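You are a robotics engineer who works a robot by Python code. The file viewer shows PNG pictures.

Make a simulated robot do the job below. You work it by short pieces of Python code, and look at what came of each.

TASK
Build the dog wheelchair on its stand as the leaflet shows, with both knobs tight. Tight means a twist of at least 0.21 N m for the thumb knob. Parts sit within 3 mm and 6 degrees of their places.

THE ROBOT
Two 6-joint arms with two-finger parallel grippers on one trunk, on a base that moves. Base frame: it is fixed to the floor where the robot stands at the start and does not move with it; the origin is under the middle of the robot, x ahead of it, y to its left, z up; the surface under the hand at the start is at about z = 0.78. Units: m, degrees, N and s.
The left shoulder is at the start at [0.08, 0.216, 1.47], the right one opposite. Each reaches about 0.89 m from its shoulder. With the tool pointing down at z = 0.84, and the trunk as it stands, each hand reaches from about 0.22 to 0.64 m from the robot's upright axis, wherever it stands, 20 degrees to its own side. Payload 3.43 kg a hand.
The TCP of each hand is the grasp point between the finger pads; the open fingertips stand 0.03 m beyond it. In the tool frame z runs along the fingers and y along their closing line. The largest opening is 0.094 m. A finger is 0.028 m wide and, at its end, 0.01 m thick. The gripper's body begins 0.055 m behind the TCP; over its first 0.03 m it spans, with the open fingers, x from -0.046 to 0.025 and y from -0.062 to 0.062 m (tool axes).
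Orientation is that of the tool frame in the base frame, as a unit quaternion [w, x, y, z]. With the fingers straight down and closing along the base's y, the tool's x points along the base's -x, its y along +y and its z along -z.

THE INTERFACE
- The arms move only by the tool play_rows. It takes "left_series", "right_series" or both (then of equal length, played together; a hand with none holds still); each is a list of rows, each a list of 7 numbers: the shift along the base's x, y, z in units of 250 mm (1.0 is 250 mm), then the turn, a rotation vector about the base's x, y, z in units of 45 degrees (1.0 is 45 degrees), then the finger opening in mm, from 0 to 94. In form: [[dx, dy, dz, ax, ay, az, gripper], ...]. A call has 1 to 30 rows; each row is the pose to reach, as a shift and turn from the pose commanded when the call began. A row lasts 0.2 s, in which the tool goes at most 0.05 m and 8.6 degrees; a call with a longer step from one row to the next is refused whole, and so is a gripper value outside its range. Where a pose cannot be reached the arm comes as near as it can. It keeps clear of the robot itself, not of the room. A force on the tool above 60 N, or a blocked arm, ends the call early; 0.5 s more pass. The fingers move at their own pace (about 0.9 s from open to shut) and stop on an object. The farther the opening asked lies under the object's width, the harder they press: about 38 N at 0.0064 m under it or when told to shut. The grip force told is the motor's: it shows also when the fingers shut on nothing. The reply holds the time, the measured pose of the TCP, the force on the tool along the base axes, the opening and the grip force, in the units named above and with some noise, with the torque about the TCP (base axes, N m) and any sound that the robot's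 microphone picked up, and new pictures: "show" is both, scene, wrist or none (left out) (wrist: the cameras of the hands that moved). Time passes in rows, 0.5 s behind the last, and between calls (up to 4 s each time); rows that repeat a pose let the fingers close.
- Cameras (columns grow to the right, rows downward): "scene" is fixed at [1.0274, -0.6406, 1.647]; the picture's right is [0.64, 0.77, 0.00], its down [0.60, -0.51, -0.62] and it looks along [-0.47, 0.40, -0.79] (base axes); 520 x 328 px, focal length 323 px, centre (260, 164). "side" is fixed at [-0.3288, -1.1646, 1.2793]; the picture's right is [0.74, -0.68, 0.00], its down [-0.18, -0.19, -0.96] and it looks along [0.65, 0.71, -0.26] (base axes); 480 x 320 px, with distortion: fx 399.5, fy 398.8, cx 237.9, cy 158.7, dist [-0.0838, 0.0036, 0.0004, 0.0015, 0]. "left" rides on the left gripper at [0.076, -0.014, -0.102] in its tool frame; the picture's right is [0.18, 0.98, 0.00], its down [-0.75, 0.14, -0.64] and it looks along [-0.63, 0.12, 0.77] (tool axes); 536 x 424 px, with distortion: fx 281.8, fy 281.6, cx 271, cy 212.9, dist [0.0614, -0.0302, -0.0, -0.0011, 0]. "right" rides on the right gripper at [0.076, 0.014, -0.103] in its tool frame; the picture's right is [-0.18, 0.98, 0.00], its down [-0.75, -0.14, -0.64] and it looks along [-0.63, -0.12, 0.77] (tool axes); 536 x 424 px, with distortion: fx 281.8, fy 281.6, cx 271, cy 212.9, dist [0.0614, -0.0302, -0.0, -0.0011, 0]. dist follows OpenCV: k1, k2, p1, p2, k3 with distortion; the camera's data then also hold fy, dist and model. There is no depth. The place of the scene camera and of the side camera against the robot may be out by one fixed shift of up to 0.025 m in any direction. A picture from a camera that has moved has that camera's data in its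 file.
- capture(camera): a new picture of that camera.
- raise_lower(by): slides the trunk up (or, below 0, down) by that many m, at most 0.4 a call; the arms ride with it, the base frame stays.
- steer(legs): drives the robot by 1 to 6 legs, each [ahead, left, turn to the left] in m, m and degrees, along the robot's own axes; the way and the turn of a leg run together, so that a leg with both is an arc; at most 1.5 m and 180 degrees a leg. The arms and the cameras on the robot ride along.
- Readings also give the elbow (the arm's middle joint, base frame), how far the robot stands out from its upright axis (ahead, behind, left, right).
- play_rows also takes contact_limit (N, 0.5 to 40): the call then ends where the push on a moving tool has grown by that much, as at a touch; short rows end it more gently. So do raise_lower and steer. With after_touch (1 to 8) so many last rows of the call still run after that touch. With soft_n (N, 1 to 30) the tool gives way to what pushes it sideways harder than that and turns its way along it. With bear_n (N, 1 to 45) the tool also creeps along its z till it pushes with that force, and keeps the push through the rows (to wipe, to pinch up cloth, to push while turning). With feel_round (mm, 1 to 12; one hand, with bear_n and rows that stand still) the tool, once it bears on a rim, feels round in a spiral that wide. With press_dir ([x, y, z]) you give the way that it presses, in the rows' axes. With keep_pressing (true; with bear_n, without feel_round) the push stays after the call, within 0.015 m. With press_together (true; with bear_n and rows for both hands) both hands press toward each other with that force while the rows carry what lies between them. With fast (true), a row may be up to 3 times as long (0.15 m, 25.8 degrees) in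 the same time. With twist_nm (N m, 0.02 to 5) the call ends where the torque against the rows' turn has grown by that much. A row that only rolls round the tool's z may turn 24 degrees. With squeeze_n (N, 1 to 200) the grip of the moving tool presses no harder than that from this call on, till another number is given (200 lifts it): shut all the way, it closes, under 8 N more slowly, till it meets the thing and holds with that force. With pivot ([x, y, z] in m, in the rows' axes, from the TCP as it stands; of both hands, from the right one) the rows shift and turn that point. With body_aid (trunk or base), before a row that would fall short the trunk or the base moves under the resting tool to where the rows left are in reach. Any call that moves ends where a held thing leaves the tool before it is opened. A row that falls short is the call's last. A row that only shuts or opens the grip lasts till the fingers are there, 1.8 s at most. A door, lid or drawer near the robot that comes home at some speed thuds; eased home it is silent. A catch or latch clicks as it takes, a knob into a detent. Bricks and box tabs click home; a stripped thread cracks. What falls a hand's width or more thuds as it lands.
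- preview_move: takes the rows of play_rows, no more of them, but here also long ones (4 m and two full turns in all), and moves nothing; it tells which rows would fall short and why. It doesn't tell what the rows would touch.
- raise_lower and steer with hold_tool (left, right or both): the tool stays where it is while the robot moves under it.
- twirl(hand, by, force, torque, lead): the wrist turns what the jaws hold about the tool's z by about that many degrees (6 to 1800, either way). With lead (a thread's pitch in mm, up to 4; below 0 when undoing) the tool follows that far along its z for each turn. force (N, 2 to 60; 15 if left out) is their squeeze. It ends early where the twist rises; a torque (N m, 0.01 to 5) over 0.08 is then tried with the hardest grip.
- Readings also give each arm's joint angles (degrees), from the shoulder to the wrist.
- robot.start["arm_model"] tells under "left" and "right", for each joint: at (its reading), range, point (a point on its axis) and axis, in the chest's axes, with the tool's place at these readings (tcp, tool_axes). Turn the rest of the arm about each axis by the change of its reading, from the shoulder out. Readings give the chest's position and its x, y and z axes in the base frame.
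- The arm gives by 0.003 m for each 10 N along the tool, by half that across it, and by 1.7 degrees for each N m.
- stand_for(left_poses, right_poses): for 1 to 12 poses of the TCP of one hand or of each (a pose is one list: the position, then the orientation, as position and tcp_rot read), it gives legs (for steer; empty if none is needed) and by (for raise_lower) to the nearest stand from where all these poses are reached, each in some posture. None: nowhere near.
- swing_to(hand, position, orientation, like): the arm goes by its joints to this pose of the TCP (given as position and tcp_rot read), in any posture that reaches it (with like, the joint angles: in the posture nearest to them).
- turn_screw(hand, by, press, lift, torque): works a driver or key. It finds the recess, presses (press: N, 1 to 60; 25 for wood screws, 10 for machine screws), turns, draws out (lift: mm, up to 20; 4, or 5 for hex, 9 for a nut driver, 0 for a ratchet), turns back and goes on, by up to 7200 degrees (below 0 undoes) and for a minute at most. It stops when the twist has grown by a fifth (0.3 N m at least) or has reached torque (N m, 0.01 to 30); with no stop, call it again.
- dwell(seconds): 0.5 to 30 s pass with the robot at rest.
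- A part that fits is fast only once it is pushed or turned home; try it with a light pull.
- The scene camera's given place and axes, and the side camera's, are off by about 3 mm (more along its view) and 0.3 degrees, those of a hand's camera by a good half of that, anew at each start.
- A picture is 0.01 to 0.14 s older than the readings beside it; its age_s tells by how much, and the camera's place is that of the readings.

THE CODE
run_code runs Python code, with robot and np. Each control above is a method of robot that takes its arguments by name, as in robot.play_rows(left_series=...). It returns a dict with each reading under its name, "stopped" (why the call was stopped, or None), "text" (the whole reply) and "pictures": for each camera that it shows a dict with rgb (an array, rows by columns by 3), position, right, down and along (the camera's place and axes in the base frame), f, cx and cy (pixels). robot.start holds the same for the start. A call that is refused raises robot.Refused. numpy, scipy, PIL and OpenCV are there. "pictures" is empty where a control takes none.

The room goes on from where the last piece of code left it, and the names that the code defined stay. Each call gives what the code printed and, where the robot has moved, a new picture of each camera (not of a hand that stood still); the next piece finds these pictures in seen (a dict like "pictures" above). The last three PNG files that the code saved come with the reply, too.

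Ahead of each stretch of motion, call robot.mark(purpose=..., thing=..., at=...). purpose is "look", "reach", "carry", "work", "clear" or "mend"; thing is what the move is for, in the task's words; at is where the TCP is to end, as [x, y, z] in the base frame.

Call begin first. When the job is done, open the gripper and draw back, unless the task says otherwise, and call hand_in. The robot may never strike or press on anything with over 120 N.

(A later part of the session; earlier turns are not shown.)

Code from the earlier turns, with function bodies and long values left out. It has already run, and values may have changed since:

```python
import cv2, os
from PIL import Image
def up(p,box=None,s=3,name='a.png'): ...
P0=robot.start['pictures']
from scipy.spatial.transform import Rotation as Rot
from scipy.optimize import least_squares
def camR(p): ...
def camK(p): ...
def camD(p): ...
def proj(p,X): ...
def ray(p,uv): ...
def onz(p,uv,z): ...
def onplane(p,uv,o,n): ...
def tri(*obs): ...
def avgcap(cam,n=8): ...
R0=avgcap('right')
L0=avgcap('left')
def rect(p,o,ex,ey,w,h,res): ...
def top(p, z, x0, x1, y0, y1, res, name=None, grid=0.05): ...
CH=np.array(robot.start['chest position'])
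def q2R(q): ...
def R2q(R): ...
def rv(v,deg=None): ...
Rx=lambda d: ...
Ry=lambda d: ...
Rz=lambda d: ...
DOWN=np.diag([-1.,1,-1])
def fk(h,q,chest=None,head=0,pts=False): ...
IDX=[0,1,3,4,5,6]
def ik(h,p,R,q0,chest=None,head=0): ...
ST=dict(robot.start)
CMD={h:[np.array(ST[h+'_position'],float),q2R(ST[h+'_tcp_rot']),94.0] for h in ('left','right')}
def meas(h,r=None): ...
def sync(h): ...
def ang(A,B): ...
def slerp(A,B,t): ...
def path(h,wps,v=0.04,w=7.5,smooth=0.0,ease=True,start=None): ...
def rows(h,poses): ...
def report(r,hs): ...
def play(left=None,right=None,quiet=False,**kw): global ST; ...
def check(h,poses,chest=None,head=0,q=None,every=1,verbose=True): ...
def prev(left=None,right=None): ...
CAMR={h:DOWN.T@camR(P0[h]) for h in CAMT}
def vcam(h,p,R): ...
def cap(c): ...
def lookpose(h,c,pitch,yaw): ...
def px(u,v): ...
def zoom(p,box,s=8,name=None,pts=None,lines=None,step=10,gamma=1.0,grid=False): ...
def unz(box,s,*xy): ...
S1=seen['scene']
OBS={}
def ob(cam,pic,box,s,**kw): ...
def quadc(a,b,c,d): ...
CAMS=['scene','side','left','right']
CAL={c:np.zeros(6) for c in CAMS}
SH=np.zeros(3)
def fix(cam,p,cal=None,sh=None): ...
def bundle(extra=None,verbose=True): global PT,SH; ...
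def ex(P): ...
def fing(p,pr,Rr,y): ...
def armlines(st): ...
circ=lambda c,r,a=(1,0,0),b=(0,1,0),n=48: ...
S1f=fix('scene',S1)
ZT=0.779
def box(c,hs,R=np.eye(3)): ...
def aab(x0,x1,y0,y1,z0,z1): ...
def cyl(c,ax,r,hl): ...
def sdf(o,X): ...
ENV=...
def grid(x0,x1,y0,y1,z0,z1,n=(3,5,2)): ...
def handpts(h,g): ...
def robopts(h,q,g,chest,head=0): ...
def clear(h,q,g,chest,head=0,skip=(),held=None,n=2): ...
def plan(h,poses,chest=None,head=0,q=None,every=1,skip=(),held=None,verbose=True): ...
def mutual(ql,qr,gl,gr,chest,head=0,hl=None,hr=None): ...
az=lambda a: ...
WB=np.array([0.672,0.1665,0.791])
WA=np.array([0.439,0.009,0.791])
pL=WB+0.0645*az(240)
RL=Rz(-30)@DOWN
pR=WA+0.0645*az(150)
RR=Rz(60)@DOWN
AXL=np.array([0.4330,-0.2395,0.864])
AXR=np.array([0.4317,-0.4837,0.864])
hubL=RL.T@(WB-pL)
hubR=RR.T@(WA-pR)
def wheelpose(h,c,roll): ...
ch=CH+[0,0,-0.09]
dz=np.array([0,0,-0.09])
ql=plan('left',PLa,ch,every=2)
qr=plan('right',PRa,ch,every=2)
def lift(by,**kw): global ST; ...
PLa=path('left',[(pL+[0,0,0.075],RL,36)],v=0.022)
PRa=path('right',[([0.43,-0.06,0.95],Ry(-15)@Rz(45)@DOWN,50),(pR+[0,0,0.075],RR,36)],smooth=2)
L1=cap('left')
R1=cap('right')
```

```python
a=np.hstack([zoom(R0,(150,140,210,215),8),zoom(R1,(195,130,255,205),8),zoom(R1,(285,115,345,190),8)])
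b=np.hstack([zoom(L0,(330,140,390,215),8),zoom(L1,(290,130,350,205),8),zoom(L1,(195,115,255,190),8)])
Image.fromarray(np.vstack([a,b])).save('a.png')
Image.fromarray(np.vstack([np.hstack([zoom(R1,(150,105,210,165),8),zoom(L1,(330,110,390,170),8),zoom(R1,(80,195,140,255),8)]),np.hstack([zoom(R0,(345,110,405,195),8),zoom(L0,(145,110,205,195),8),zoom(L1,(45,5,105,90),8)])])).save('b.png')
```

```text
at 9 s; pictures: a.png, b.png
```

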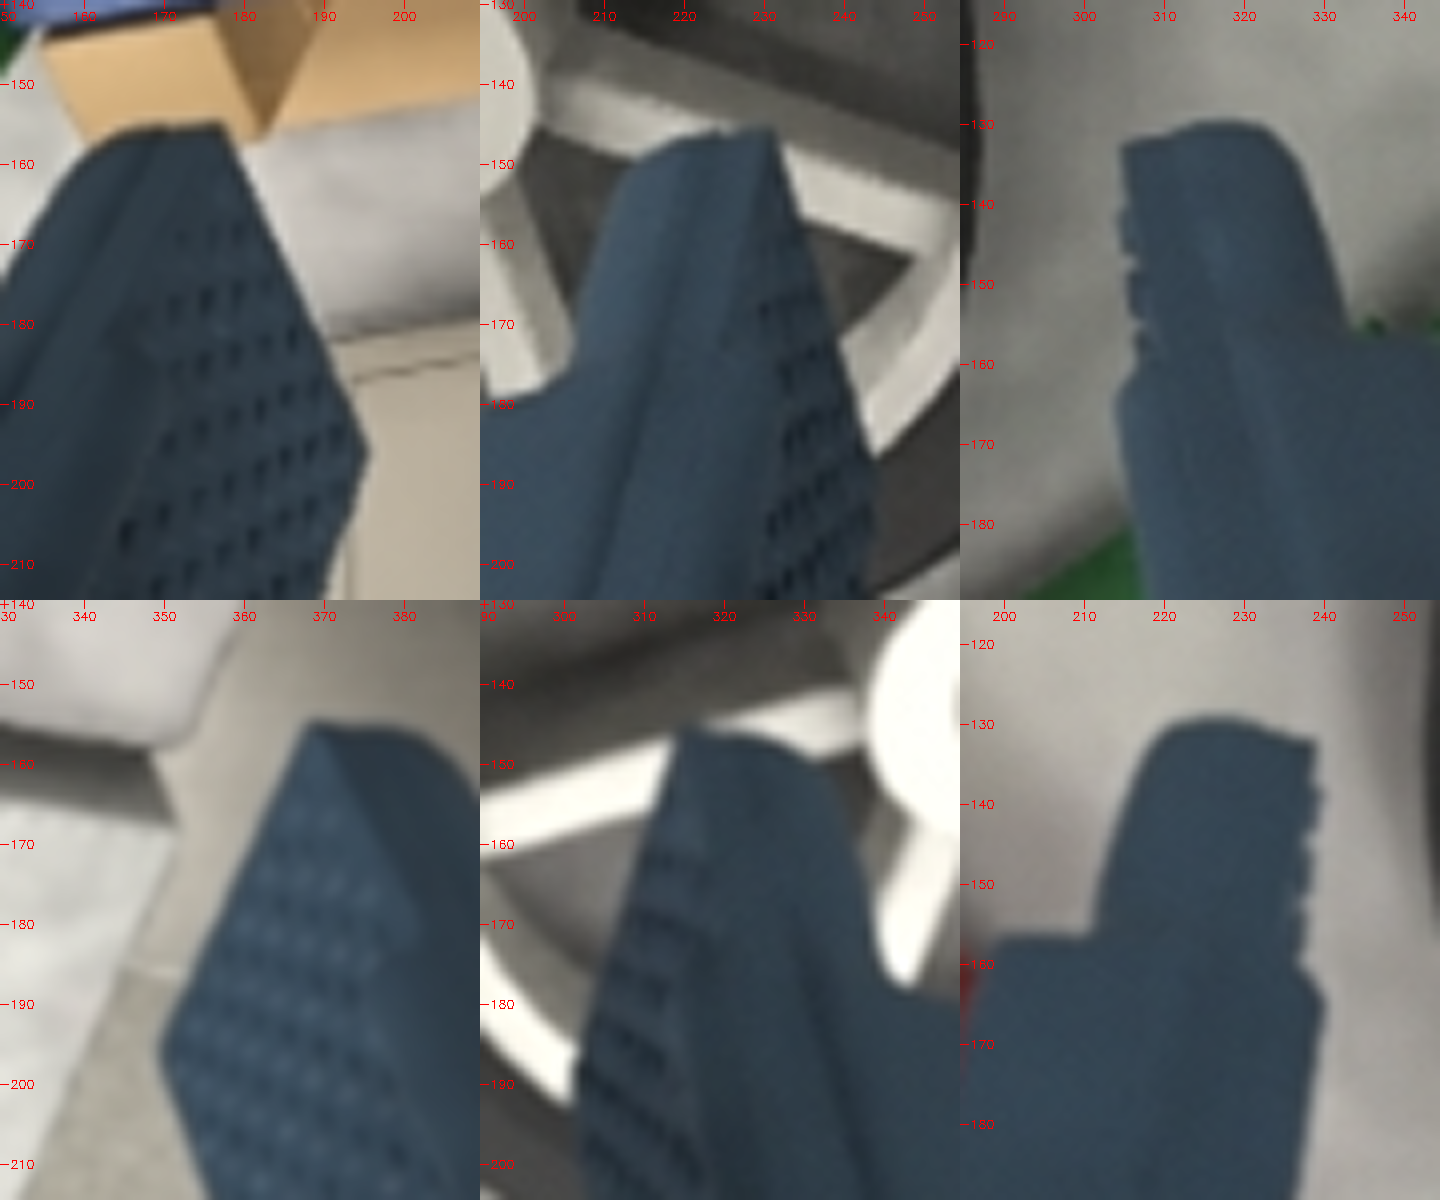

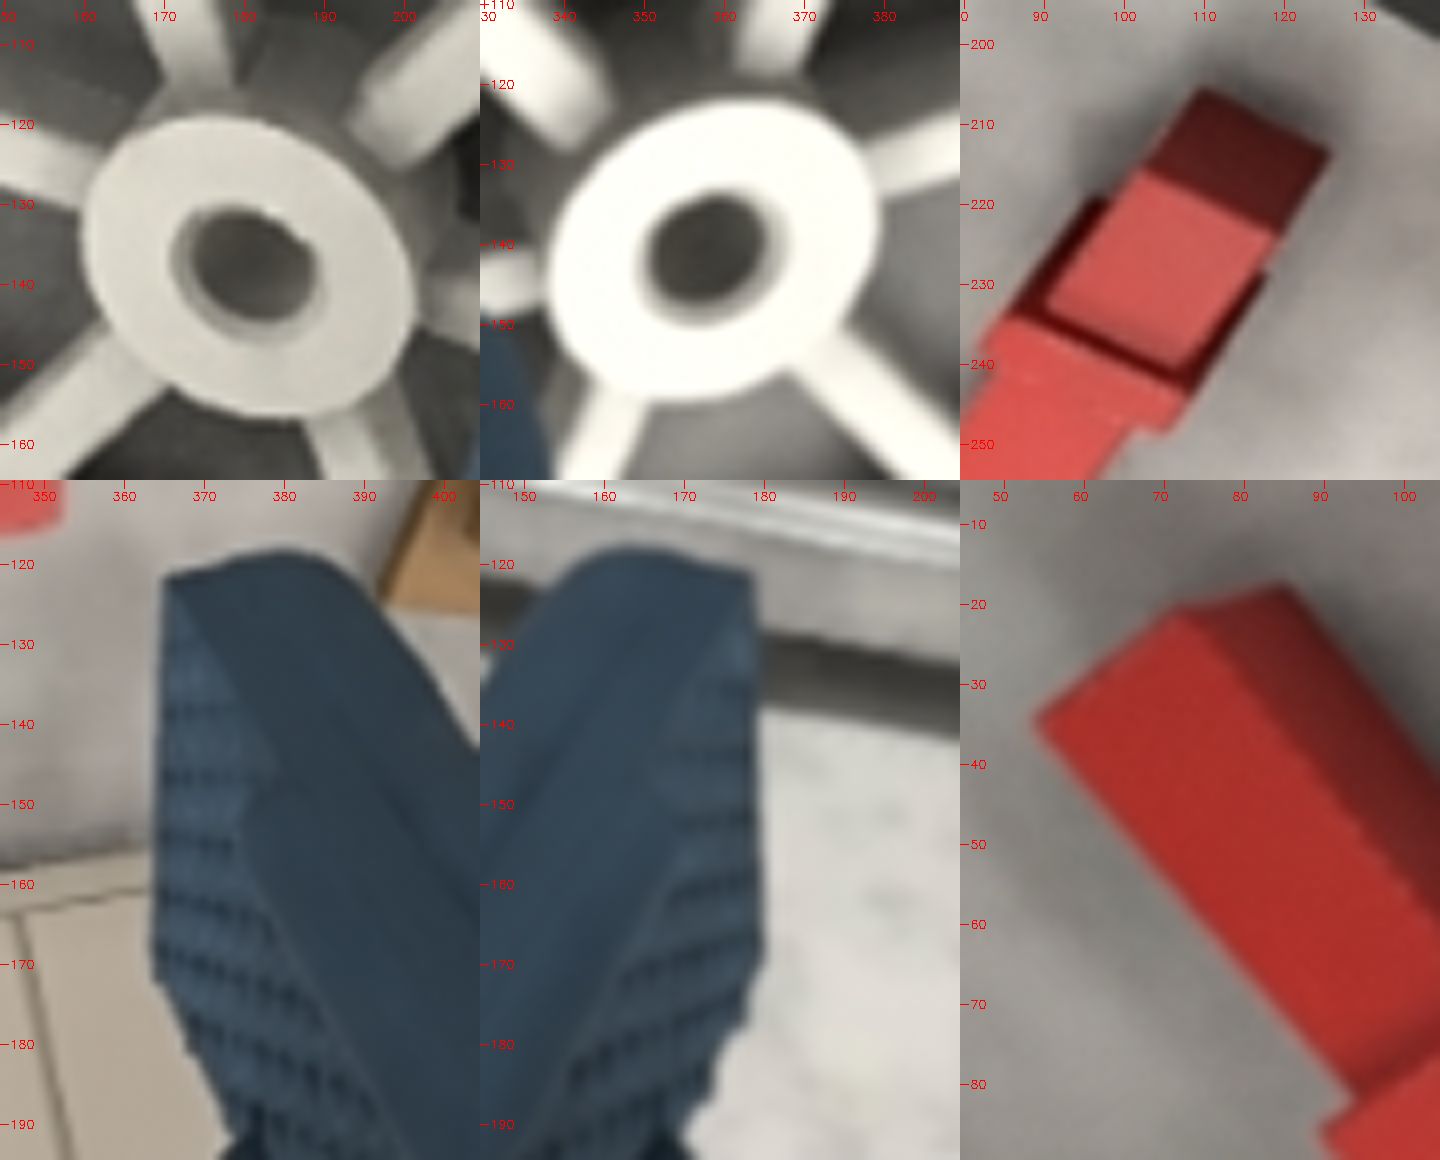

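```python
def toolcam(h,dy=0,cal=None):
    c=vcam(h,np.array([0,dy,0.]),np.eye(3)); return fix(h,c,np.zeros(6) if cal is None else cal)
FO={'right':[(-1,1,0.0941,(177.3,154.9)),(-1,1,0.036,(231.2,145.5)),(-1,-1,0.0941,(195.7,196.3)),(-1,-1,0.036,(244.2,188.5)),(1,1,0.0941,(364.9,121.7)),(1,1,0.036,(304.5,132.6))],
 'left':[(1,1,0.0941,(367.9,154.4)),(1,1,0.0364,(314,145.7)),(1,-1,0.0941,(349.3,195.8)),(1,-1,0.0364,(301.3,189)),(-1,1,0.0941,(178.5,121.5)),(-1,1,0.0364,(239,132.3))]}
for h in FO:
    for i in (0,2,4):
        print(h,FO[h][i][:2],tri(*[(toolcam(h,-s*w/2),uv) for s,_,w,uv in FO[h][i:i+2]]))
for h,pic in (('left',L1),('right',R1)):
    p,R=meas(h); print(h,R.T@(pic['position']-p), ang(R.T@camR(pic),CAMR[h]))
    p,R=meas(h,robot.start); print(h,R.T@(P0[h]['position']-p))
```

```text
right (-1, 1) (array([ 0.0145, -0.0004,  0.0304]), [[-0.0, -0.1], [0.0, 0.1]])
right (-1, -1) (array([-0.0124, -0.0003,  0.0299]), [[-0.0, -0.2], [0.0, 0.2]])
right (1, 1) (array([0.0146, 0.0013, 0.0303]), [[-0.0, -0.1], [0.0, 0.1]])
left (1, 1) (array([0.0149, 0.0016, 0.0303]), [[-0.1, 0.2], [0.0, -0.2]])
left (1, -1) (array([-0.0128,  0.0022,  0.0312]), [[-0.0, 0.3], [0.0, -0.3]])
left (-1, 1) (array([ 0.0148, -0.0003,  0.0304]), [[0.0, -0.1], [-0.0, 0.1]])
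left [ 0.0762 -0.0152 -0.1025] 0.0911136234433061
left [ 0.0757 -0.0126 -0.1028]
right [ 0.0762  0.0128 -0.1032] 0.10288337832654579
right [ 0.0762  0.0135 -0.102 ]
at 9 s; pictures: none, as the robot has not moved
```

```python
def cap(c,n=6):
    ps=[robot.capture(camera=c)['pictures'][c] for i in range(n)]
    o=dict(ps[-1]); o['position']=np.mean([q['position'] for q in ps],0)
    M=Rot.from_matrix([camR(q) for q in ps]).mean().as_matrix(); o['right'],o['down'],o['along']=M.T
    o['rgb']=np.mean([q['rgb'].astype(float) for q in ps],0).round().astype(np.uint8); o['sd']=np.std([q['position'] for q in ps],0)
    return o
L1=cap('left');R1=cap('right'); print(L1['sd'],R1['sd'])
ob('right',R1,(0,0),1,hubA=(180.6,137.8),redb1=(102,215.7),redb2=(119,224))
ob('left',L1,(0,0),1,hub2=(358.4,141.5),redb1=(53.7,34.5),redb2=(71.5,20.3))
ob('scene',S1,(265,70),10,hubA=(290,476))
def bundle(extra=None,verbose=()):
    global SH,PT
    names=[k for k,v in OBS.items() if len(v)>1]
    X0=[PT[k] if k in PT else tri(*[(fix(c,p),uv) for c,p,uv in OBS[k]])[0] for k in names]
    pics={}
    for j,k in enumerate(names):
        for c,p,uv in OBS[k]: pics.setdefault(id(p),[c,p,[],[]]); pics[id(p)][2].append(j); pics[id(p)][3].append(uv)
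    def f(x):
        cal={c:x[6*i:6*i+6] for i,c in enumerate(CAMS)}; sh=x[24:27]; X=x[27:].reshape(-1,3); r=[]
        for c,p,js,uvs in pics.values(): r+=list(((proj(fix(c,p,cal[c],sh),X[js])-np.array(uvs))/(0.45 if c in('scene','side') else 0.7)).ravel())
        for c in CAMS:
            k=1 if c in('scene','side') else 0.55
            r+=list(cal[c][:3]/(np.array([.002,.002,.004])*k))+list(cal[c][3:]/np.radians(0.22*k))
        r+=list(sh/0.012)
        for h in FO:
            r+=list(((proj(toolcam(h,0,cal[h]),[[sx*0.0137,s*(w/2+0.0009),0.0302] for s,sx,w,uv in FO[h]])-np.array([o[3] for o in FO[h]]))/1.3).ravel())
        if extra: r+=list(extra(dict(zip(names,X))))
        return np.array(r)
    s=least_squares(f,np.r_[np.concatenate([CAL[c] for c in CAMS]),SH,np.ravel(X0)],x_scale=1e-3,loss='soft_l1',f_scale=2,max_nfev=30)
    for i,c in enumerate(CAMS): CAL[c]=s.x[6*i:6*i+6]
    SH=s.x[24:27]; PT=dict(zip(names,s.x[27:].reshape(-1,3)))
    print('shift',SH*1000,{c:(np.round(CAL[c][:3]*1000,1).tolist(),np.round(np.degrees(CAL[c][3:]),2).tolist()) for c in CAMS})
    for k in verbose: print(k,PT[k],[(c,np.round(proj(fix(c,p),PT[k])[0]-uv,1).tolist()) for c,p,uv in OBS[k]])
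def ex2(P):
    return ex(P)+[(np.linalg.norm(P['gH']-P['rH'])-0.17)/0.0003,(np.linalg.norm(P['sa1']-P['sa2'])-0.17)/0.001,(P['hubA'][2]-P['hub2'][2])/0.0003]
bundle(ex2,['hubA','hub2','redb1','redb2','gH','rH','tL','tR','bRN','BL','c1','c2'])
```

```text
[0. 0. 0.] [0. 0. 0.]
shift [ -1.3201  -1.8997 -10.848 ] {'scene': ([0.3, -0.6, -0.4], [-0.17, -0.01, -0.14]), 'side': ([0.4, 0.8, -0.6], [-0.09, 0.07, -0.13]), 'left': ([-0.9, 1.2, 0.4], [0.05, -0.01, -0.1]), 'right': ([-0.1, 0.9, 0.4], [0.04, 0.05, -0.04])}
hubA [0.4407 0.0074 0.8024] [('right', [0.1, 0.0]), ('scene', [-0.1, 0.3])]
hub2 [0.6724 0.1646 0.8023] [('left', [0.0, -0.6]), ('scene', [-0.3, 0.1]), ('left', [0.3, 0.4])]
redb1 [0.5529 0.0103 0.799 ] [('right', [1.0, -0.1]), ('left', [-0.4, 0.6])]
redb2 [0.5508 0.025  0.7991] [('right', [0.9, -0.0]), ('left', [-0.3, 0.5])]
gH [ 0.4341 -0.4463  0.8811] [('right', [0.0, -0.1]), ('scene', [0.3, 0.1]), ('side', [-0.1, 0.2])]
rH [ 0.435  -0.2763  0.8811] [('right', [-0.1, -0.0]), ('scene', [-0.1, 0.1]), ('side', [0.0, 0.3])]
tL [ 0.4347 -0.2128  0.8632] [('right', [0.3, 0.0]), ('scene', [-0.6, 0.2]), ('side', [0.2, -0.2])]
tR [ 0.4326 -0.5104  0.8633] [('right', [0.1, 0.1]), ('scene', [-0.1, 0.0]), ('side', [-0.1, 0.3])]
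bRN [ 0.3645 -0.4603  0.7847] [('right', [-0.1, -0.1]), ('side', [0.1, -0.4])]
BL [ 0.5484 -0.0346  0.7815] [('right', [0.0, -0.0]), ('side', [0.0, 0.0])]
c1 [ 0.4526 -0.1541  0.8214] [('right', [0.2, 0.1]), ('scene', [-0.2, 0.0]), ('side', [0.1, 0.3])]
c2 [ 0.4977 -0.1689  0.8213] [('right', [0.3, 0.1]), ('scene', [-0.4, 0.2])]
at 9 s; pictures: none, as the robot has not moved
```

```python
def cap(c): return robot.capture(camera=c)['pictures'][c]
WB=onz(fix('left',L1),[(358.4,141.5)],0.8025); WA=onz(fix('right',R1),[(180.6,137.8)],0.8025); print(WB,WA)
WB[2]=WA[2]=0.791
pL=WB+0.0636*az(240); pL[2]=0.8125; RL=Rz(-30)@DOWN
pR=WA+0.0636*az(149); pR[2]=0.8125; RR=Rz(59)@DOWN
pL-=np.array([0,0.001,0])  # the left hand stands 1 mm left of its aim
robot.mark(purpose='reach',thing='wheels',at=pL.tolist())
r=play(left=path('left',[(pL+[0,0,0.026],RL,30)],v=0.025),right=path('right',[(pR+[0,0,0.026],RR,30)],v=0.025))
r=play(left=path('left',[(pL,RL,30)],v=0.005,ease=False),right=path('right',[(pR,RR,30)],v=0.005,ease=False),contact_limit=4)
```

```text
[0.6719 0.1645 0.8025] [0.4406 0.0073 0.8025]
left p [0.6411 0.1108 0.8394] err [1.  2.4 0.9] ang 0.3 F [-0.2, -0.2, -0.1] T [0.0, -0.02, 0.05] w 0.0304 gf 0.2 q [-10.6, 40.5, 0.0, 41.0, 0.0, -81.7, -19.2]
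right p [0.386  0.0404 0.8391] err [-0.1  0.3  0.6] ang 0.4 F [0.1, 0.4, -0.1] T [-0.02, 0.03, 0.01] w 0.03 gf 0.0 q [-40.0, 6.8, 0.0, 93.3, -0.2, -100.2, -19.4]
t 10.0 chest [-0.0003, 0.0014, 1.3795] stopped: None ["left joints allow a turn about the tool's z of: [150.0, -190.0]", "right joints allow a turn about the tool's z of: [190.0, -150.0]"]
left p [0.6416 0.1101 0.8116] err [ 1.5  1.7 -0.9] ang 0.4 F [0.3, 0.4, -0.4] T [-0.02, -0.01, 0.01] w 0.0304 gf 0.0 q [-10.6, 43.9, 0.0, 29.4, 0.0, -73.5, -19.2]
right p [0.3862 0.0414 0.8119] err [ 0.1  1.3 -0.6] ang 0.4 F [0.2, -0.3, -0.9] T [0.0, 0.01, -0.01] w 0.03 gf 0.1 q [-40.0, 6.8, 0.0, 88.8, -0.2, -95.6, -19.4]
t 11.7 chest [0.0004, 0.0013, 1.3795] stopped: None ["left joints allow a turn about the tool's z of: [150.0, -190.0]", "right joints allow a turn about the tool's z of: [190.0, -150.0]"]
at 12 s; pictures: scene, right, left, side
```

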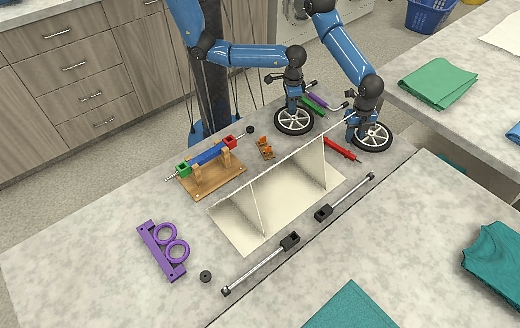

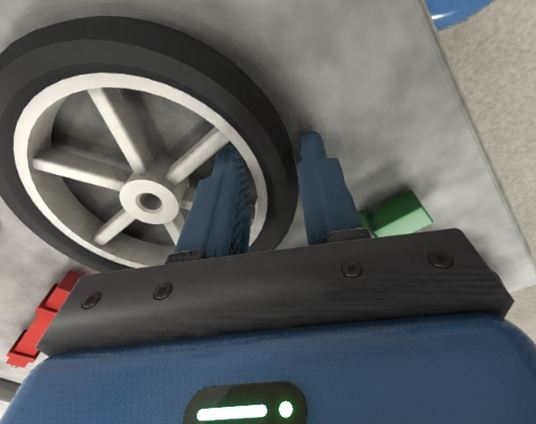

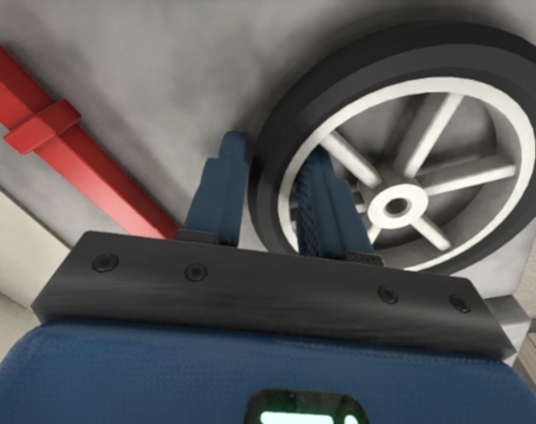

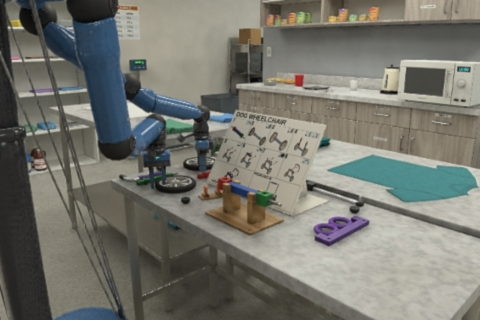

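```python
def hold(h,g=None,n=1): return [(CMD[h][0],CMD[h][1],CMD[h][2] if g is None else g)]*n
def trim(h,k=0.4):
    p,R=meas(h); CMD[h][0]=CMD[h][0]+k*(p-CMD[h][0]); CMD[h][1]=slerp(CMD[h][1],R,k)
CMD['left'][0]=CMD['left'][0]+np.array([0.001,0.0019,0]); CMD['right'][0]=CMD['right'][0]+np.array([0,0.0006,0])
L2=seen['left'];R2=seen['right']
r=play(left=hold('left',0),right=hold('right',0))
L3=cap('left');R3=cap('right')
Image.fromarray(np.hstack([zoom(R3,(0,0,320,280),3,step=20),zoom(L3,(216,0,536,280),3,step=20)])).save('a.png')
```

```text
left p [0.6399 0.1107 0.8122] err [-1.2  0.4 -0.3] ang 0.3 F [-0.5, 0.3, -1.1] T [-0.04, 0.03, -0.01] w 0.0213 gf 37.8 q [-10.6, 42.9, 0.0, 31.2, 0.3, -74.0, -19.3]
right p [0.3866 0.0414 0.8116] err [ 0.5  0.7 -0.9] ang 0.4 F [0.0, -0.5, -0.2] T [0.03, 0.09, -0.01] w 0.0213 gf 38.3 q [-39.9, 6.9, 0.0, 88.6, -0.1, -95.6, -19.4]
t 12.8 chest [0.0004, 0.0013, 1.3795] stopped: None ["left joints allow a turn about the tool's z of: [150.0, -190.0]", "right joints allow a turn about the tool's z of: [190.0, -150.0]"]
at 13 s; pictures: scene, right, left, side, a.png
```

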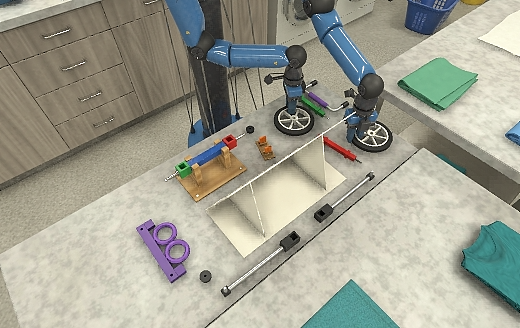

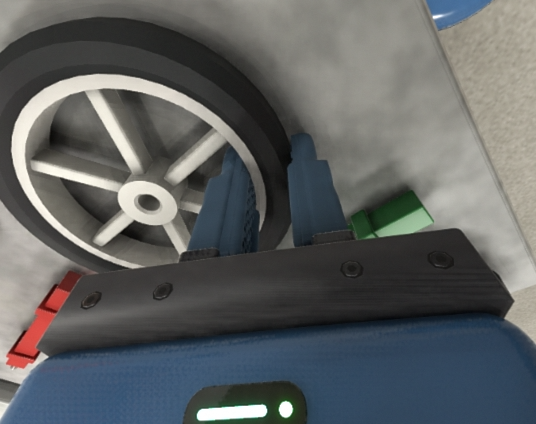

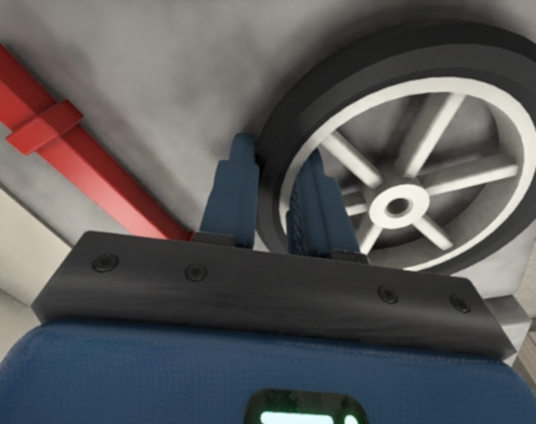

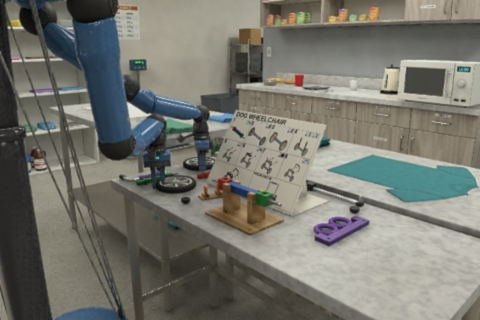

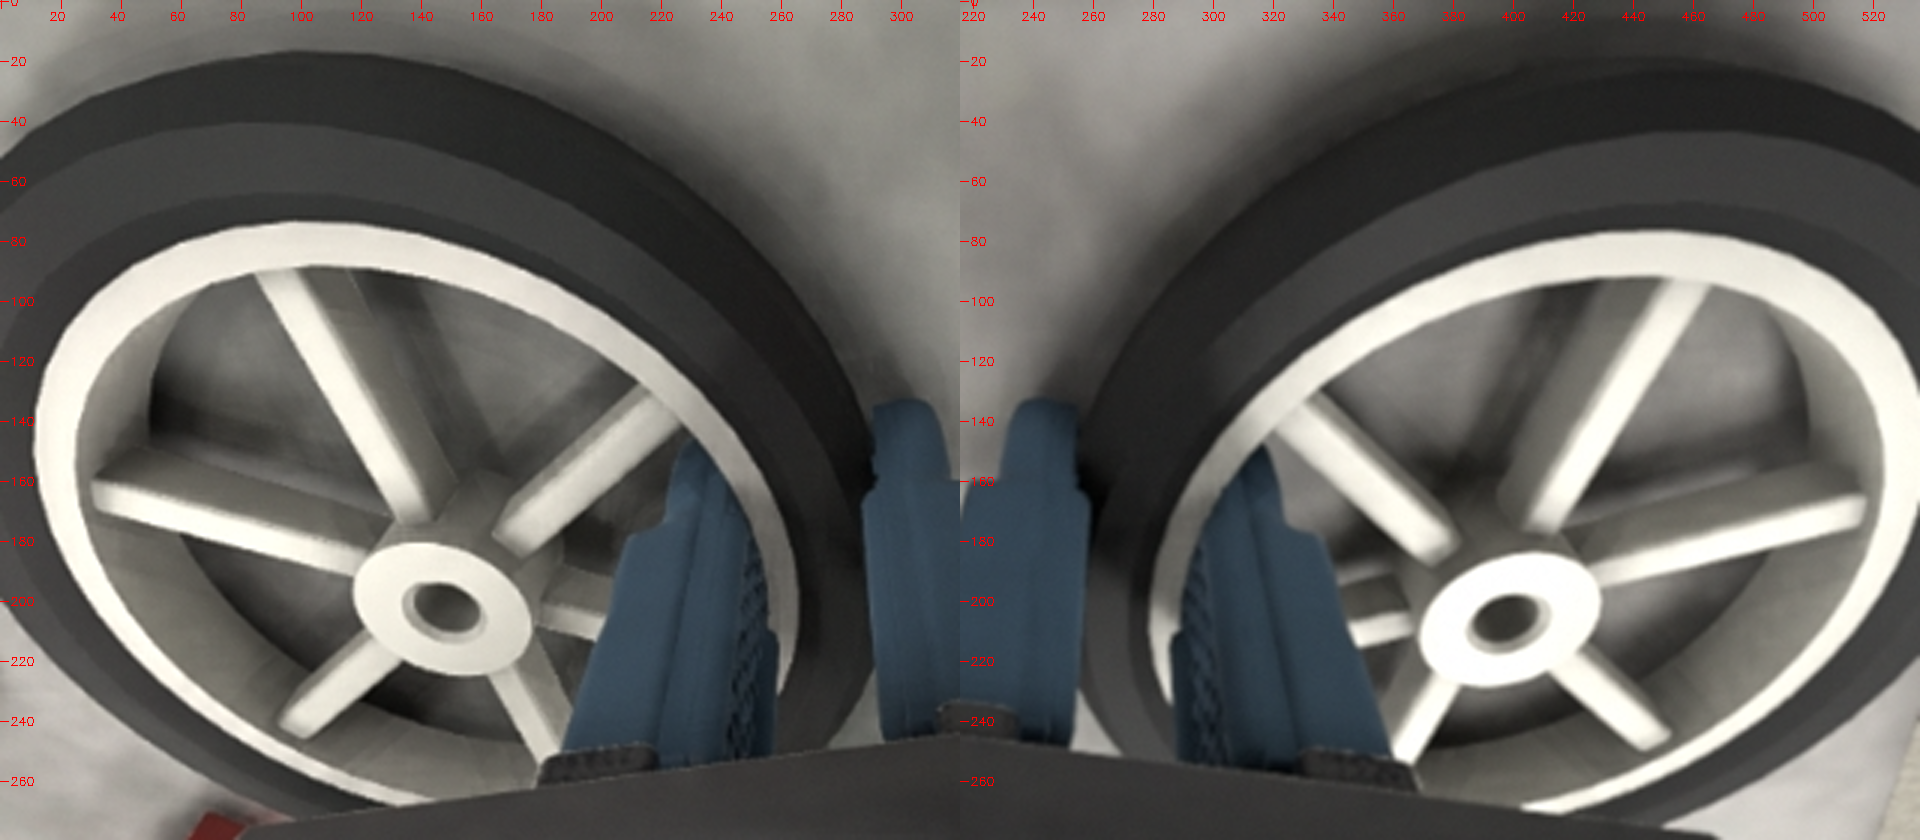

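```python
def intool(h,pic):
    c=fix(h,pic); return toolcam(h,0,CAL[h])|{'rgb':pic['rgb']}
def sample(im,uv):
    return cv2.remap(im,uv[...,0].astype(np.float32),uv[...,1].astype(np.float32),cv2.INTER_LINEAR,borderValue=np.nan)
def edgefit(cam,model,x0,sig,iters=((6,),(3,),(2,)),chan=None,thr=8):
    """model(x)-> points (N,3), outward offsets (N,3), sign (+1: brighter inside, -1: darker inside, 0: any)"""
    g=cam['rgb'].astype(np.float32); g=g.mean(2) if chan is None else chan(g).astype(np.float32)
    g=cv2.GaussianBlur(g,(0,0),0.6); x=np.array(x0,float)
    for (w,) in iters:
        X,N,sg=model(x); uv=proj(cam,X); t=proj(cam,X+np.array(N[1])*1e-4)-uv; t/=np.linalg.norm(t,axis=1,keepdims=True)+1e-12
        n=np.c_[t[:,1],-t[:,0]]; o=proj(cam,X+np.array(N[0])*1e-4)-uv; n*=np.sign((n*o).sum(1))[:,None]
        s=np.arange(-w,w+.01,0.25); pr=sample(g,uv[:,None]+n[:,None]*s[None,:,None]); d=-(pr[:,4:]-pr[:,:-4]); ss=s[2:-2]
        d=np.where(sg[:,None]==0,np.abs(d),d*sg[:,None]); d=np.nan_to_num(d); k=d.argmax(1); ok=(d.max(1)>thr)&(k>0)&(k<len(ss)-1)
        W=np.maximum(d-0.6*d.max(1,keepdims=True),0)*(np.abs(ss[None]-ss[k][:,None])<1.6); off=(W*ss).sum(1)/(W.sum(1)+1e-9)
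        tg=uv+n*off[:,None]
        f=lambda y:np.r_[((proj(cam,model(y)[0])-tg)*n).sum(1)[ok]/0.5,(y-np.array(x0))/np.array(sig)]
        so=least_squares(f,x,loss='cauchy',x_scale=np.array(sig)); x=so.x
    res=so.fun[:ok.sum()]*0.5
    return x,(int(ok.sum()),len(ok),round(float(np.median(np.abs(res))),2))
def circs(c,R,specs,n=60):
    X=[];O=[];T=[];S=[]
    for r,dz,sg in specs:
        a=np.linspace(0,2*np.pi,n,endpoint=False); o=np.c_[np.cos(a),np.sin(a),0*a]@R.T; t=np.c_[-np.sin(a),np.cos(a),0*a]@R.T
        X.append(c+r*o+dz*R[:,2]);O.append(o);T.append(t);S.append(np.full(n,sg))
    return np.vstack(X),(np.vstack(O),np.vstack(T)),np.concatenate(S)
# radii from the earlier picture, wheel flat on the table
m=lambda x:circs(np.array([x[0],x[1],0.8025]),np.eye(3),[(x[2],x[4],1),(x[3],0,1)])
for h,p,c in (('right',R1,WA),('left',L1,WB),('right',R3,WA),('left',L3,WB)): print(edgefit(fix(h,p),m,[c[0],c[1],0.0595,0.0145,-0.002],[.005,.005,.002,.002,.002]))
def wheelfit(h,pic,x0=None):
    m=lambda x:circs(x[:3],rv([x[3],x[4],0]),[(0.0596,0.0018,1),(0.0147,0,1)])
    if x0 is None: x0=[0,0.0636 if h=='left' else -0.0636,0.01,0,0]
    return edgefit(intool(h,pic),m,x0,[.005,.005,.005,.1,.1])
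WF={h:wheelfit(h,p) for h,p in (('left',L3),('right',R3))}; print(WF)
hubL=WF['left'][0][:3]+[0,0,0.012]; hubR=WF['right'][0][:3]+[0,0,0.012]
HW={h:np.vstack([circ(c+[0,0,s],0.075,n=24) for s in(-.012,.012)]) for h,c in (('left',hubL),('right',hubR))}
AXL=np.array([0.4342,-0.2398,0.8637]); AXR=np.array([0.4328,-0.4833,0.8637])
off=np.array([0.08,0.36,0.12])
cL=wheelpose('left',AXL+[0,0.05,0]+off,0); cR=wheelpose('right',AXR+[0,-0.05,0]+off,70)
PL=path('left',[(pL+[0,0,0.05],None),(pL+[-0.03,0.02,0.13],slerp(RL,cL[1],0.2)),cL],smooth=1.5,v=0.035)
PR=path('right',[(pR+[0,0,0.05],None),(pR+[0.01,-0.04,0.12],slerp(RR,cR[1],0.2)),cR],smooth=1.5,v=0.035)
ql=plan('left',PL,every=2,held=HW['left']);qr=plan('right',PR,every=2,held=HW['right'])
def both(PL,PR,hl=None,hr=None,chest=None,head=0,ql=None,qr=None):
    ql=ST['left_joint angles'] if ql is None else ql;qr=ST['right_joint angles'] if qr is None else qr;chest=np.array(ST['chest position'] if chest is None else chest);o=[]
    for i in range(max(len(PL),len(PR))):
        a=PL[min(i,len(PL)-1)];b=PR[min(i,len(PR)-1)]
        ql,_=ik('left',a[0],a[1],ql,chest,head);qr,_=ik('right',b[0],b[1],qr,chest,head); o.append((*mutual(ql,qr,a[2],b[2],chest,head,hl,hr),i))
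    print('mutual',min(o),'end',o[-1])
both(PL,PR,HW['left'],HW['right'])
```

```text
(array([ 0.4412,  0.0079,  0.0593,  0.0141, -0.0028]), (110, 120, 0.1))
(array([ 0.672 ,  0.1644,  0.0595,  0.0143, -0.0029]), (107, 120, 0.07))
(array([ 0.4407,  0.0085,  0.0586,  0.014 , -0.003 ]), (104, 120, 0.08))
(array([ 0.6739,  0.1649,  0.0601,  0.0144, -0.0031]), (96, 120, 0.09))
{'left': (array([-0.0013,  0.064 ,  0.0085,  0.0102, -0.001 ]), (91, 120, 0.47)), 'right': (array([-0.0007, -0.0639,  0.0113, -0.0048, -0.0057]), (80, 120, 0.26))}
l 0 [0.641 0.11  0.833] [-11  41  39   0 -80 -19]  [(21, 'table', 'held'), (42, 'red', 'held')]
l 2 [0.627 0.118 0.897] [ -7  34  63   8 -96 -22]  [(32, 'lefttable', 'held'), (67, 'table', 'held')]
l 4 [0.603 0.131 0.943] [  -1   29   77   23 -105  -23]  [(28, 'lefttable', 'held'), (86, 'table', 'held')]
l 6 [0.577 0.144 0.967] [   6   25   83   38 -108  -23]  [(33, 'lefttable', 'held'), (85, 'table', 'held')]
l 8 [0.551 0.157 0.986] [  12   22   86   54 -110  -23]  [(45, 'lefttable', 'held'), (78, 'yoke', 'held')]
l 10 [0.525 0.169 1.006] [  17   18   86   69 -111  -23]  [(61, 'lefttable', 'held'), (79, 'yoke', 'held')]
l 12 [0.499 0.182 1.025] [  22   15   85   83 -113  -23]  [(76, 'lefttable', 'body'), (92, 'yoke', 'held')]
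l 14 [0.481 0.191 1.038] [  24   13   84   93 -114  -22]  [(78, 'lefttable', 'body'), (109, 'yoke', 'held')]
r 0 [0.386 0.04  0.833] [-40   7  93   0 -99 -19]  [(15, 'green', 'held'), (19, 'table', 'held')]
r 2 [0.39  0.024 0.89 ] [ -33    6  103    8 -109  -18]  [(54, 'red', 'held'), (58, 'leaflet', 'held')]
r 4 [ 0.401 -0.005  0.931] [ -22    7  108   23 -115  -15]  [(47, 'clip1', 'held'), (66, 'leaflet', 'held')]
r 5 [ 0.41  -0.021  0.944] [ -16    7  108   30 -115  -13] ERR 6 [(41, 'clip1', 'held'), (61, 'clip2', 'held')]
r 6 [ 0.421 -0.038  0.955] [ -11    7  107   37 -115  -12] ERR 10 [(33, 'clip1', 'held'), (51, 'clip2', 'held')]
r 7 [ 0.432 -0.055  0.964] [  -5    8  105   44 -115  -10] ERR 12 [(28, 'clip1', 'held'), (44, 'clip2', 'held')]
r 8 [ 0.443 -0.072  0.974] [   0    9  102   51 -115   -7] ERR 14 [(27, 'clip1', 'held'), (40, 'clip2', 'held')]
r 9 [ 0.454 -0.089  0.984] [   4   10   99   58 -115   -4] ERR 15 [(30, 'clip1', 'held'), (38, 'clip2', 'held')]
r 10 [ 0.465 -0.105  0.994] [   8   12   96   64 -115   -1] ERR 15 [(36, 'clip1', 'held'), (37, 'clip2', 'held')]
r 11 [ 0.476 -0.122  1.004] [  11   14   92   70 -115    2] ERR 14 [(41, 'clip2', 'held'), (42, 'clip1', 'held')]
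r 12 [ 0.487 -0.139  1.013] [  15   15   88   75 -115    5] ERR 11 [(48, 'clip2', 'held'), (51, 'leaflet', 'held')]
r 13 [ 0.498 -0.156  1.023] [  17   17   84   81 -115    9] ERR 7 [(51, 'stubL', 'held'), (52, 'leaflet', 'held')]
r 14 [ 0.509 -0.173  1.033] [  20   19   79   86 -115   12] ERR 2 [(52, 'strut1', 'held'), (53, 'leaflet', 'held')]
r 16 [ 0.524 -0.197  1.047] [  23   21   75   92 -113   17]  [(52, 'leaflet', 'held'), (53, 'strut1', 'held')]
mutual (38, 'fore', 'fore', 0) end (319, 'held', 'held', 16)
at 13 s; pictures: none, as the robot has not moved
```

```python
def jw(h,a,b,q=None,n=6,chest=None,head=0,qb=None):
    """Cartesian waypoints along the joint-space line from pose a to pose b (a left out)"""
    chest=np.array(ST['chest position'] if chest is None else chest,float)
    qa,e1=ik(h,a[0],a[1],ST[h+'_joint angles'] if q is None else q,chest,head)
    if qb is None:
        qb=qa
        for t in np.linspace(0,1,9)[1:]: qb,e2=ik(h,a[0]+(np.array(b[0])-a[0])*t,slerp(a[1],b[1],t),qb,chest,head)
    else: qb,e2=ik(h,b[0],b[1],qb,chest,head)
    if e1>1 or e2>1: print('jw: unreachable',e1,e2)
    ga=a[2] if len(a)>2 else None; gb=b[2] if len(b)>2 else None
    gg=lambda t: None if gb is None else (gb if ga is None else ga+(gb-ga)*t)
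    return [(*fk(h,qa+(qb-qa)*t,chest,head),gg(t)) for t in np.linspace(0,1,n+1)[1:-1]]+[(np.array(b[0]),b[1],gb)]
def wheelfit(h,pic,x0=None):
    m=lambda x:circs(x[:3],rv([x[3],x[4],0]),[(0.0594,0.003,1),(0.0142,0,1)])
    if x0 is None: x0=[0,0.0636 if h=='left' else -0.0636,0.01,0,0]
    return edgefit(intool(h,pic),m,x0,[.005,.005,.005,.1,.1])
WF={h:wheelfit(h,p) for h,p in (('left',L3),('right',R3))}; print(WF)
a=(pL+[-0.01,-0.005,0.09],RL); PL=path('left',[(pL+[0,0,0.04],None),a]+jw('left',a,cL),smooth=1.5,v=0.035)
a=(pR+[0,-0.01,0.09],Ry(-6)@RR); PR=path('right',[(pR+[0,0,0.04],None),a]+jw('right',a,cR),smooth=1.5,v=0.035)
ql=plan('left',PL,every=2,held=HW['left']);qr=plan('right',PR,every=2,held=HW['right']); both(PL,PR,HW['left'],HW['right'])
```

```text
{'left': (array([-0.0011,  0.064 ,  0.0079, -0.0021,  0.0037]), (96, 120, 0.08)), 'right': (array([-0.0005, -0.0637,  0.01  , -0.0009, -0.0024]), (103, 120, 0.1))}
l 0 [0.641 0.109 0.832] [-11  41  39   0 -80 -19]  [(21, 'table', 'held'), (41, 'red', 'held')]
l 2 [0.629 0.106 0.884] [-10  36  57   3 -94 -19]  [(41, 'lefttable', 'held'), (64, 'red', 'held')]
l 4 [0.61  0.109 0.898] [ -7  33  65  13 -99 -19]  [(42, 'lefttable', 'held'), (58, 'table', 'held')]
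l 6 [0.588 0.114 0.902] [  -1   29   68   26 -102  -19]  [(33, 'table', 'held'), (45, 'yoke', 'held')]
l 8 [0.568 0.121 0.918] [   4   26   72   41 -104  -20]  [(25, 'table', 'held'), (30, 'yoke', 'held')]
l 10 [0.548 0.132 0.943] [   9   22   75   55 -107  -21]  [(28, 'yoke', 'held'), (35, 'table', 'held')]
l 12 [0.526 0.149 0.975] [  15   19   78   69 -110  -21]  [(45, 'yoke', 'held'), (52, 'lefttable', 'body')]
l 14 [0.501 0.172 1.012] [  20   16   82   83 -112  -22]  [(62, 'lefttable', 'body'), (77, 'yoke', 'held')]
l 16 [0.481 0.191 1.038] [  24   13   84   93 -114  -22]  [(78, 'lefttable', 'body'), (109, 'yoke', 'held')]
r 0 [0.386 0.04  0.832] [-40   7  92   0 -99 -19]  [(15, 'green', 'held'), (18, 'table', 'held')]
r 2 [0.389 0.032 0.885] [ -39    6  103    0 -106  -19]  [(58, 'green', 'held'), (60, 'red', 'held')]
r 4 [0.398 0.023 0.897] [ -33    7  104    7 -108  -16]  [(56, 'leaflet', 'held'), (59, 'clip1', 'held')]
r 6 [0.413 0.013 0.897] [ -25    9  100   19 -109  -11]  [(42, 'table', 'held'), (43, 'leaflet', 'held')]
r 8 [ 0.43  -0.001  0.906] [ -17   10   96   31 -110   -7]  [(28, 'table', 'held'), (35, 'clip1', 'held')]
r 10 [ 0.45  -0.02   0.922] [ -10   12   92   43 -110   -2]  [(25, 'clip1', 'held'), (25, 'table', 'held')]
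r 12 [ 0.471 -0.046  0.944] [  -2   14   88   54 -111    2]  [(21, 'clip1', 'held'), (33, 'leaflet', 'held')]
r 14 [ 0.492 -0.083  0.973] [   6   16   84   67 -112    7]  [(29, 'clip1', 'held'), (31, 'clip2', 'held')]
r 16 [ 0.509 -0.131  1.006] [  14   18   80   79 -112   11]  [(42, 'leaflet', 'held'), (48, 'clip2', 'held')]
r 18 [ 0.522 -0.185  1.04 ] [  22   20   76   90 -113   16]  [(48, 'strut1', 'held'), (50, 'leaflet', 'held')]
r 19 [ 0.524 -0.197  1.047] [  23   21   75   92 -113   17]  [(52, 'leaflet', 'held'), (53, 'strut1', 'held')]
mutual (36, 'fore', 'fore', 1) end (319, 'held', 'held', 19)
at 13 s; pictures: none, as the robot has not moved
```

```python
def bump(W,d):
    n=len(W); return [(w[0]+np.array(d)*np.sin(np.pi*(i+1)/n),*w[1:]) for i,w in enumerate(W)]
a=(pL+[-0.01,-0.005,0.09],RL); PL=path('left',[(pL+[0,0,0.04],None),a]+bump(jw('left',a,cL),[0,-0.01,0.035]),smooth=1.5,v=0.035)
a=(pR+[0,-0.01,0.09],Ry(-6)@RR); PR=path('right',[(pR+[0,0,0.04],None),a]+bump(jw('right',a,cR),[0,0,0.03]),smooth=1.5,v=0.035)
e=[max(x[1] for x in check(h,P,verbose=False)) for h,P in (('left',PL),('right',PR))]; print(e)
assert max(e)<1
robot.mark(purpose='carry',thing='wheels',at=wheelpose('left',AXL,0)[0].tolist())
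r=play(left=PL,right=PR)
print({h:wheelfit(h,cap(h),WF[h][0]) for h in WF})
```

```text
[4.337712619881689e-09, 7.330340252136172e-10]
left p [0.4812 0.1896 1.0378] err [ 0.1 -1.1 -0.7] ang 0.3 F [0.0, 0.2, -1.2] T [0.04, 0.05, -0.02] w 0.0209 gf 38.1 q [24.1, 13.3, 0.0, 83.9, 93.2, -113.9, -21.9]
right p [ 0.5256 -0.1957  1.0453] err [ 1.3  0.9 -1.3] ang 0.4 F [-0.2, 0.4, -0.9] T [-0.03, -0.03, -0.03] w 0.0213 gf 38.2 q [22.6, 20.8, 0.0, 74.5, 92.2, -112.7, 16.4]
t 17.2 chest [0.0005, 0.0016, 1.3795] stopped: None ["left joints allow a turn about the tool's z of: [150.0, -190.0]", "right joints allow a turn about the tool's z of: [150.0, -180.0]"]
{'left': (array([-0.0011,  0.064 ,  0.008 , -0.0008,  0.0056]), (65, 120, 0.07)), 'right': (array([-0.0004, -0.0637,  0.0101, -0.0026, -0.002 ]), (95, 120, 0.09))}
at 17 s; pictures: scene, right, left, side
```

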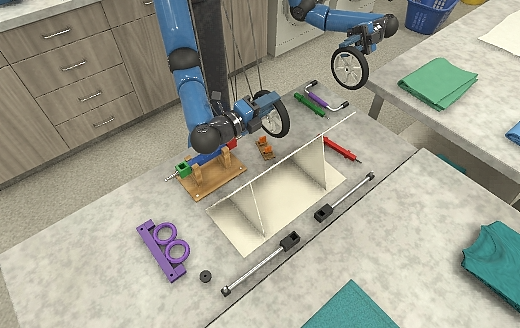

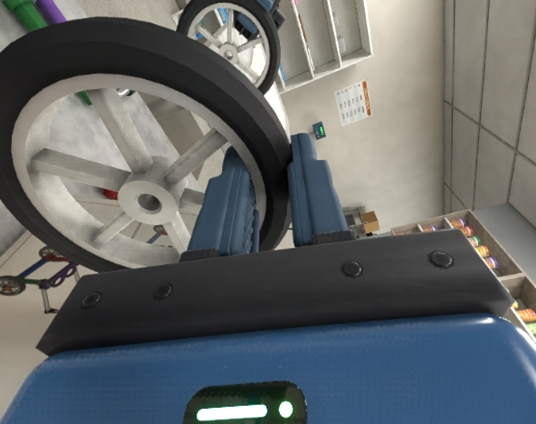

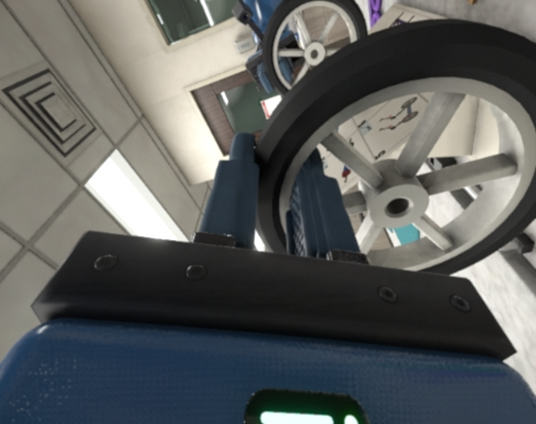

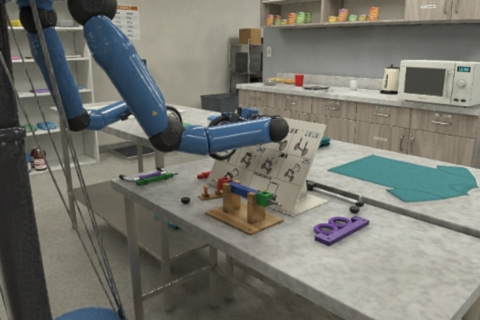

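```python
def chestT(st):
    R=np.array(st['chest axes']).T; u,s,vt=np.linalg.svd(R); return np.array(st['chest position']),u@vt
def HEAD(st=None):
    R=chestT(st or ST)[1]; return np.degrees(np.arctan2(R[1,0],R[0,0]))
def ride(r,held=()):
    global ST
    c0,A=chestT(ST); c1,B=chestT(r); ST=r; M=B@A.T
    for h in CMD:
        if h in held: continue
        CMD[h][0]=c1+M@(CMD[h][0]-c0); CMD[h][1]=M@CMD[h][1]
    report(r,CMD.keys()); print('head',HEAD(),r['robot x, y, heading'])
    for h in CMD: trim(h)
    return r
def drive(legs,**kw): return ride(robot.steer(legs=legs,**kw),{'both':('left','right')}.get(kw.get('hold_tool'),(kw.get('hold_tool'),)))
def lift(by,**kw): return ride(robot.raise_lower(by=by,**kw),{'both':('left','right')}.get(kw.get('hold_tool'),(kw.get('hold_tool'),)))
for h in CMD: trim(h)
r=drive([[-0.085,-0.362,0]])
```

```text
left p [ 0.3961 -0.1693  1.039 ] err [ 0.6  1.9 -0.4] ang 0.2 F [-0.3, 0.2, -1.1] T [0.01, 0.06, -0.01] w 0.0209 gf 37.7 q [24.1, 13.3, 0.0, 83.7, 93.3, -113.8, -22.3]
right p [ 0.4419 -0.556   1.0458] err [ 1.   1.5 -0.3] ang 0.3 F [-0.1, -0.4, -0.9] T [-0.06, 0.0, -0.01] w 0.0213 gf 38.3 q [22.6, 20.9, 0.0, 74.5, 92.2, -112.8, 16.4]
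t 19.8 chest [-0.0845, -0.3629, 1.3798] stopped: None []
head 0.24636205249645232 [-0.08, -0.3584, 0.2]
at 20 s; pictures: scene, right, left, side
```

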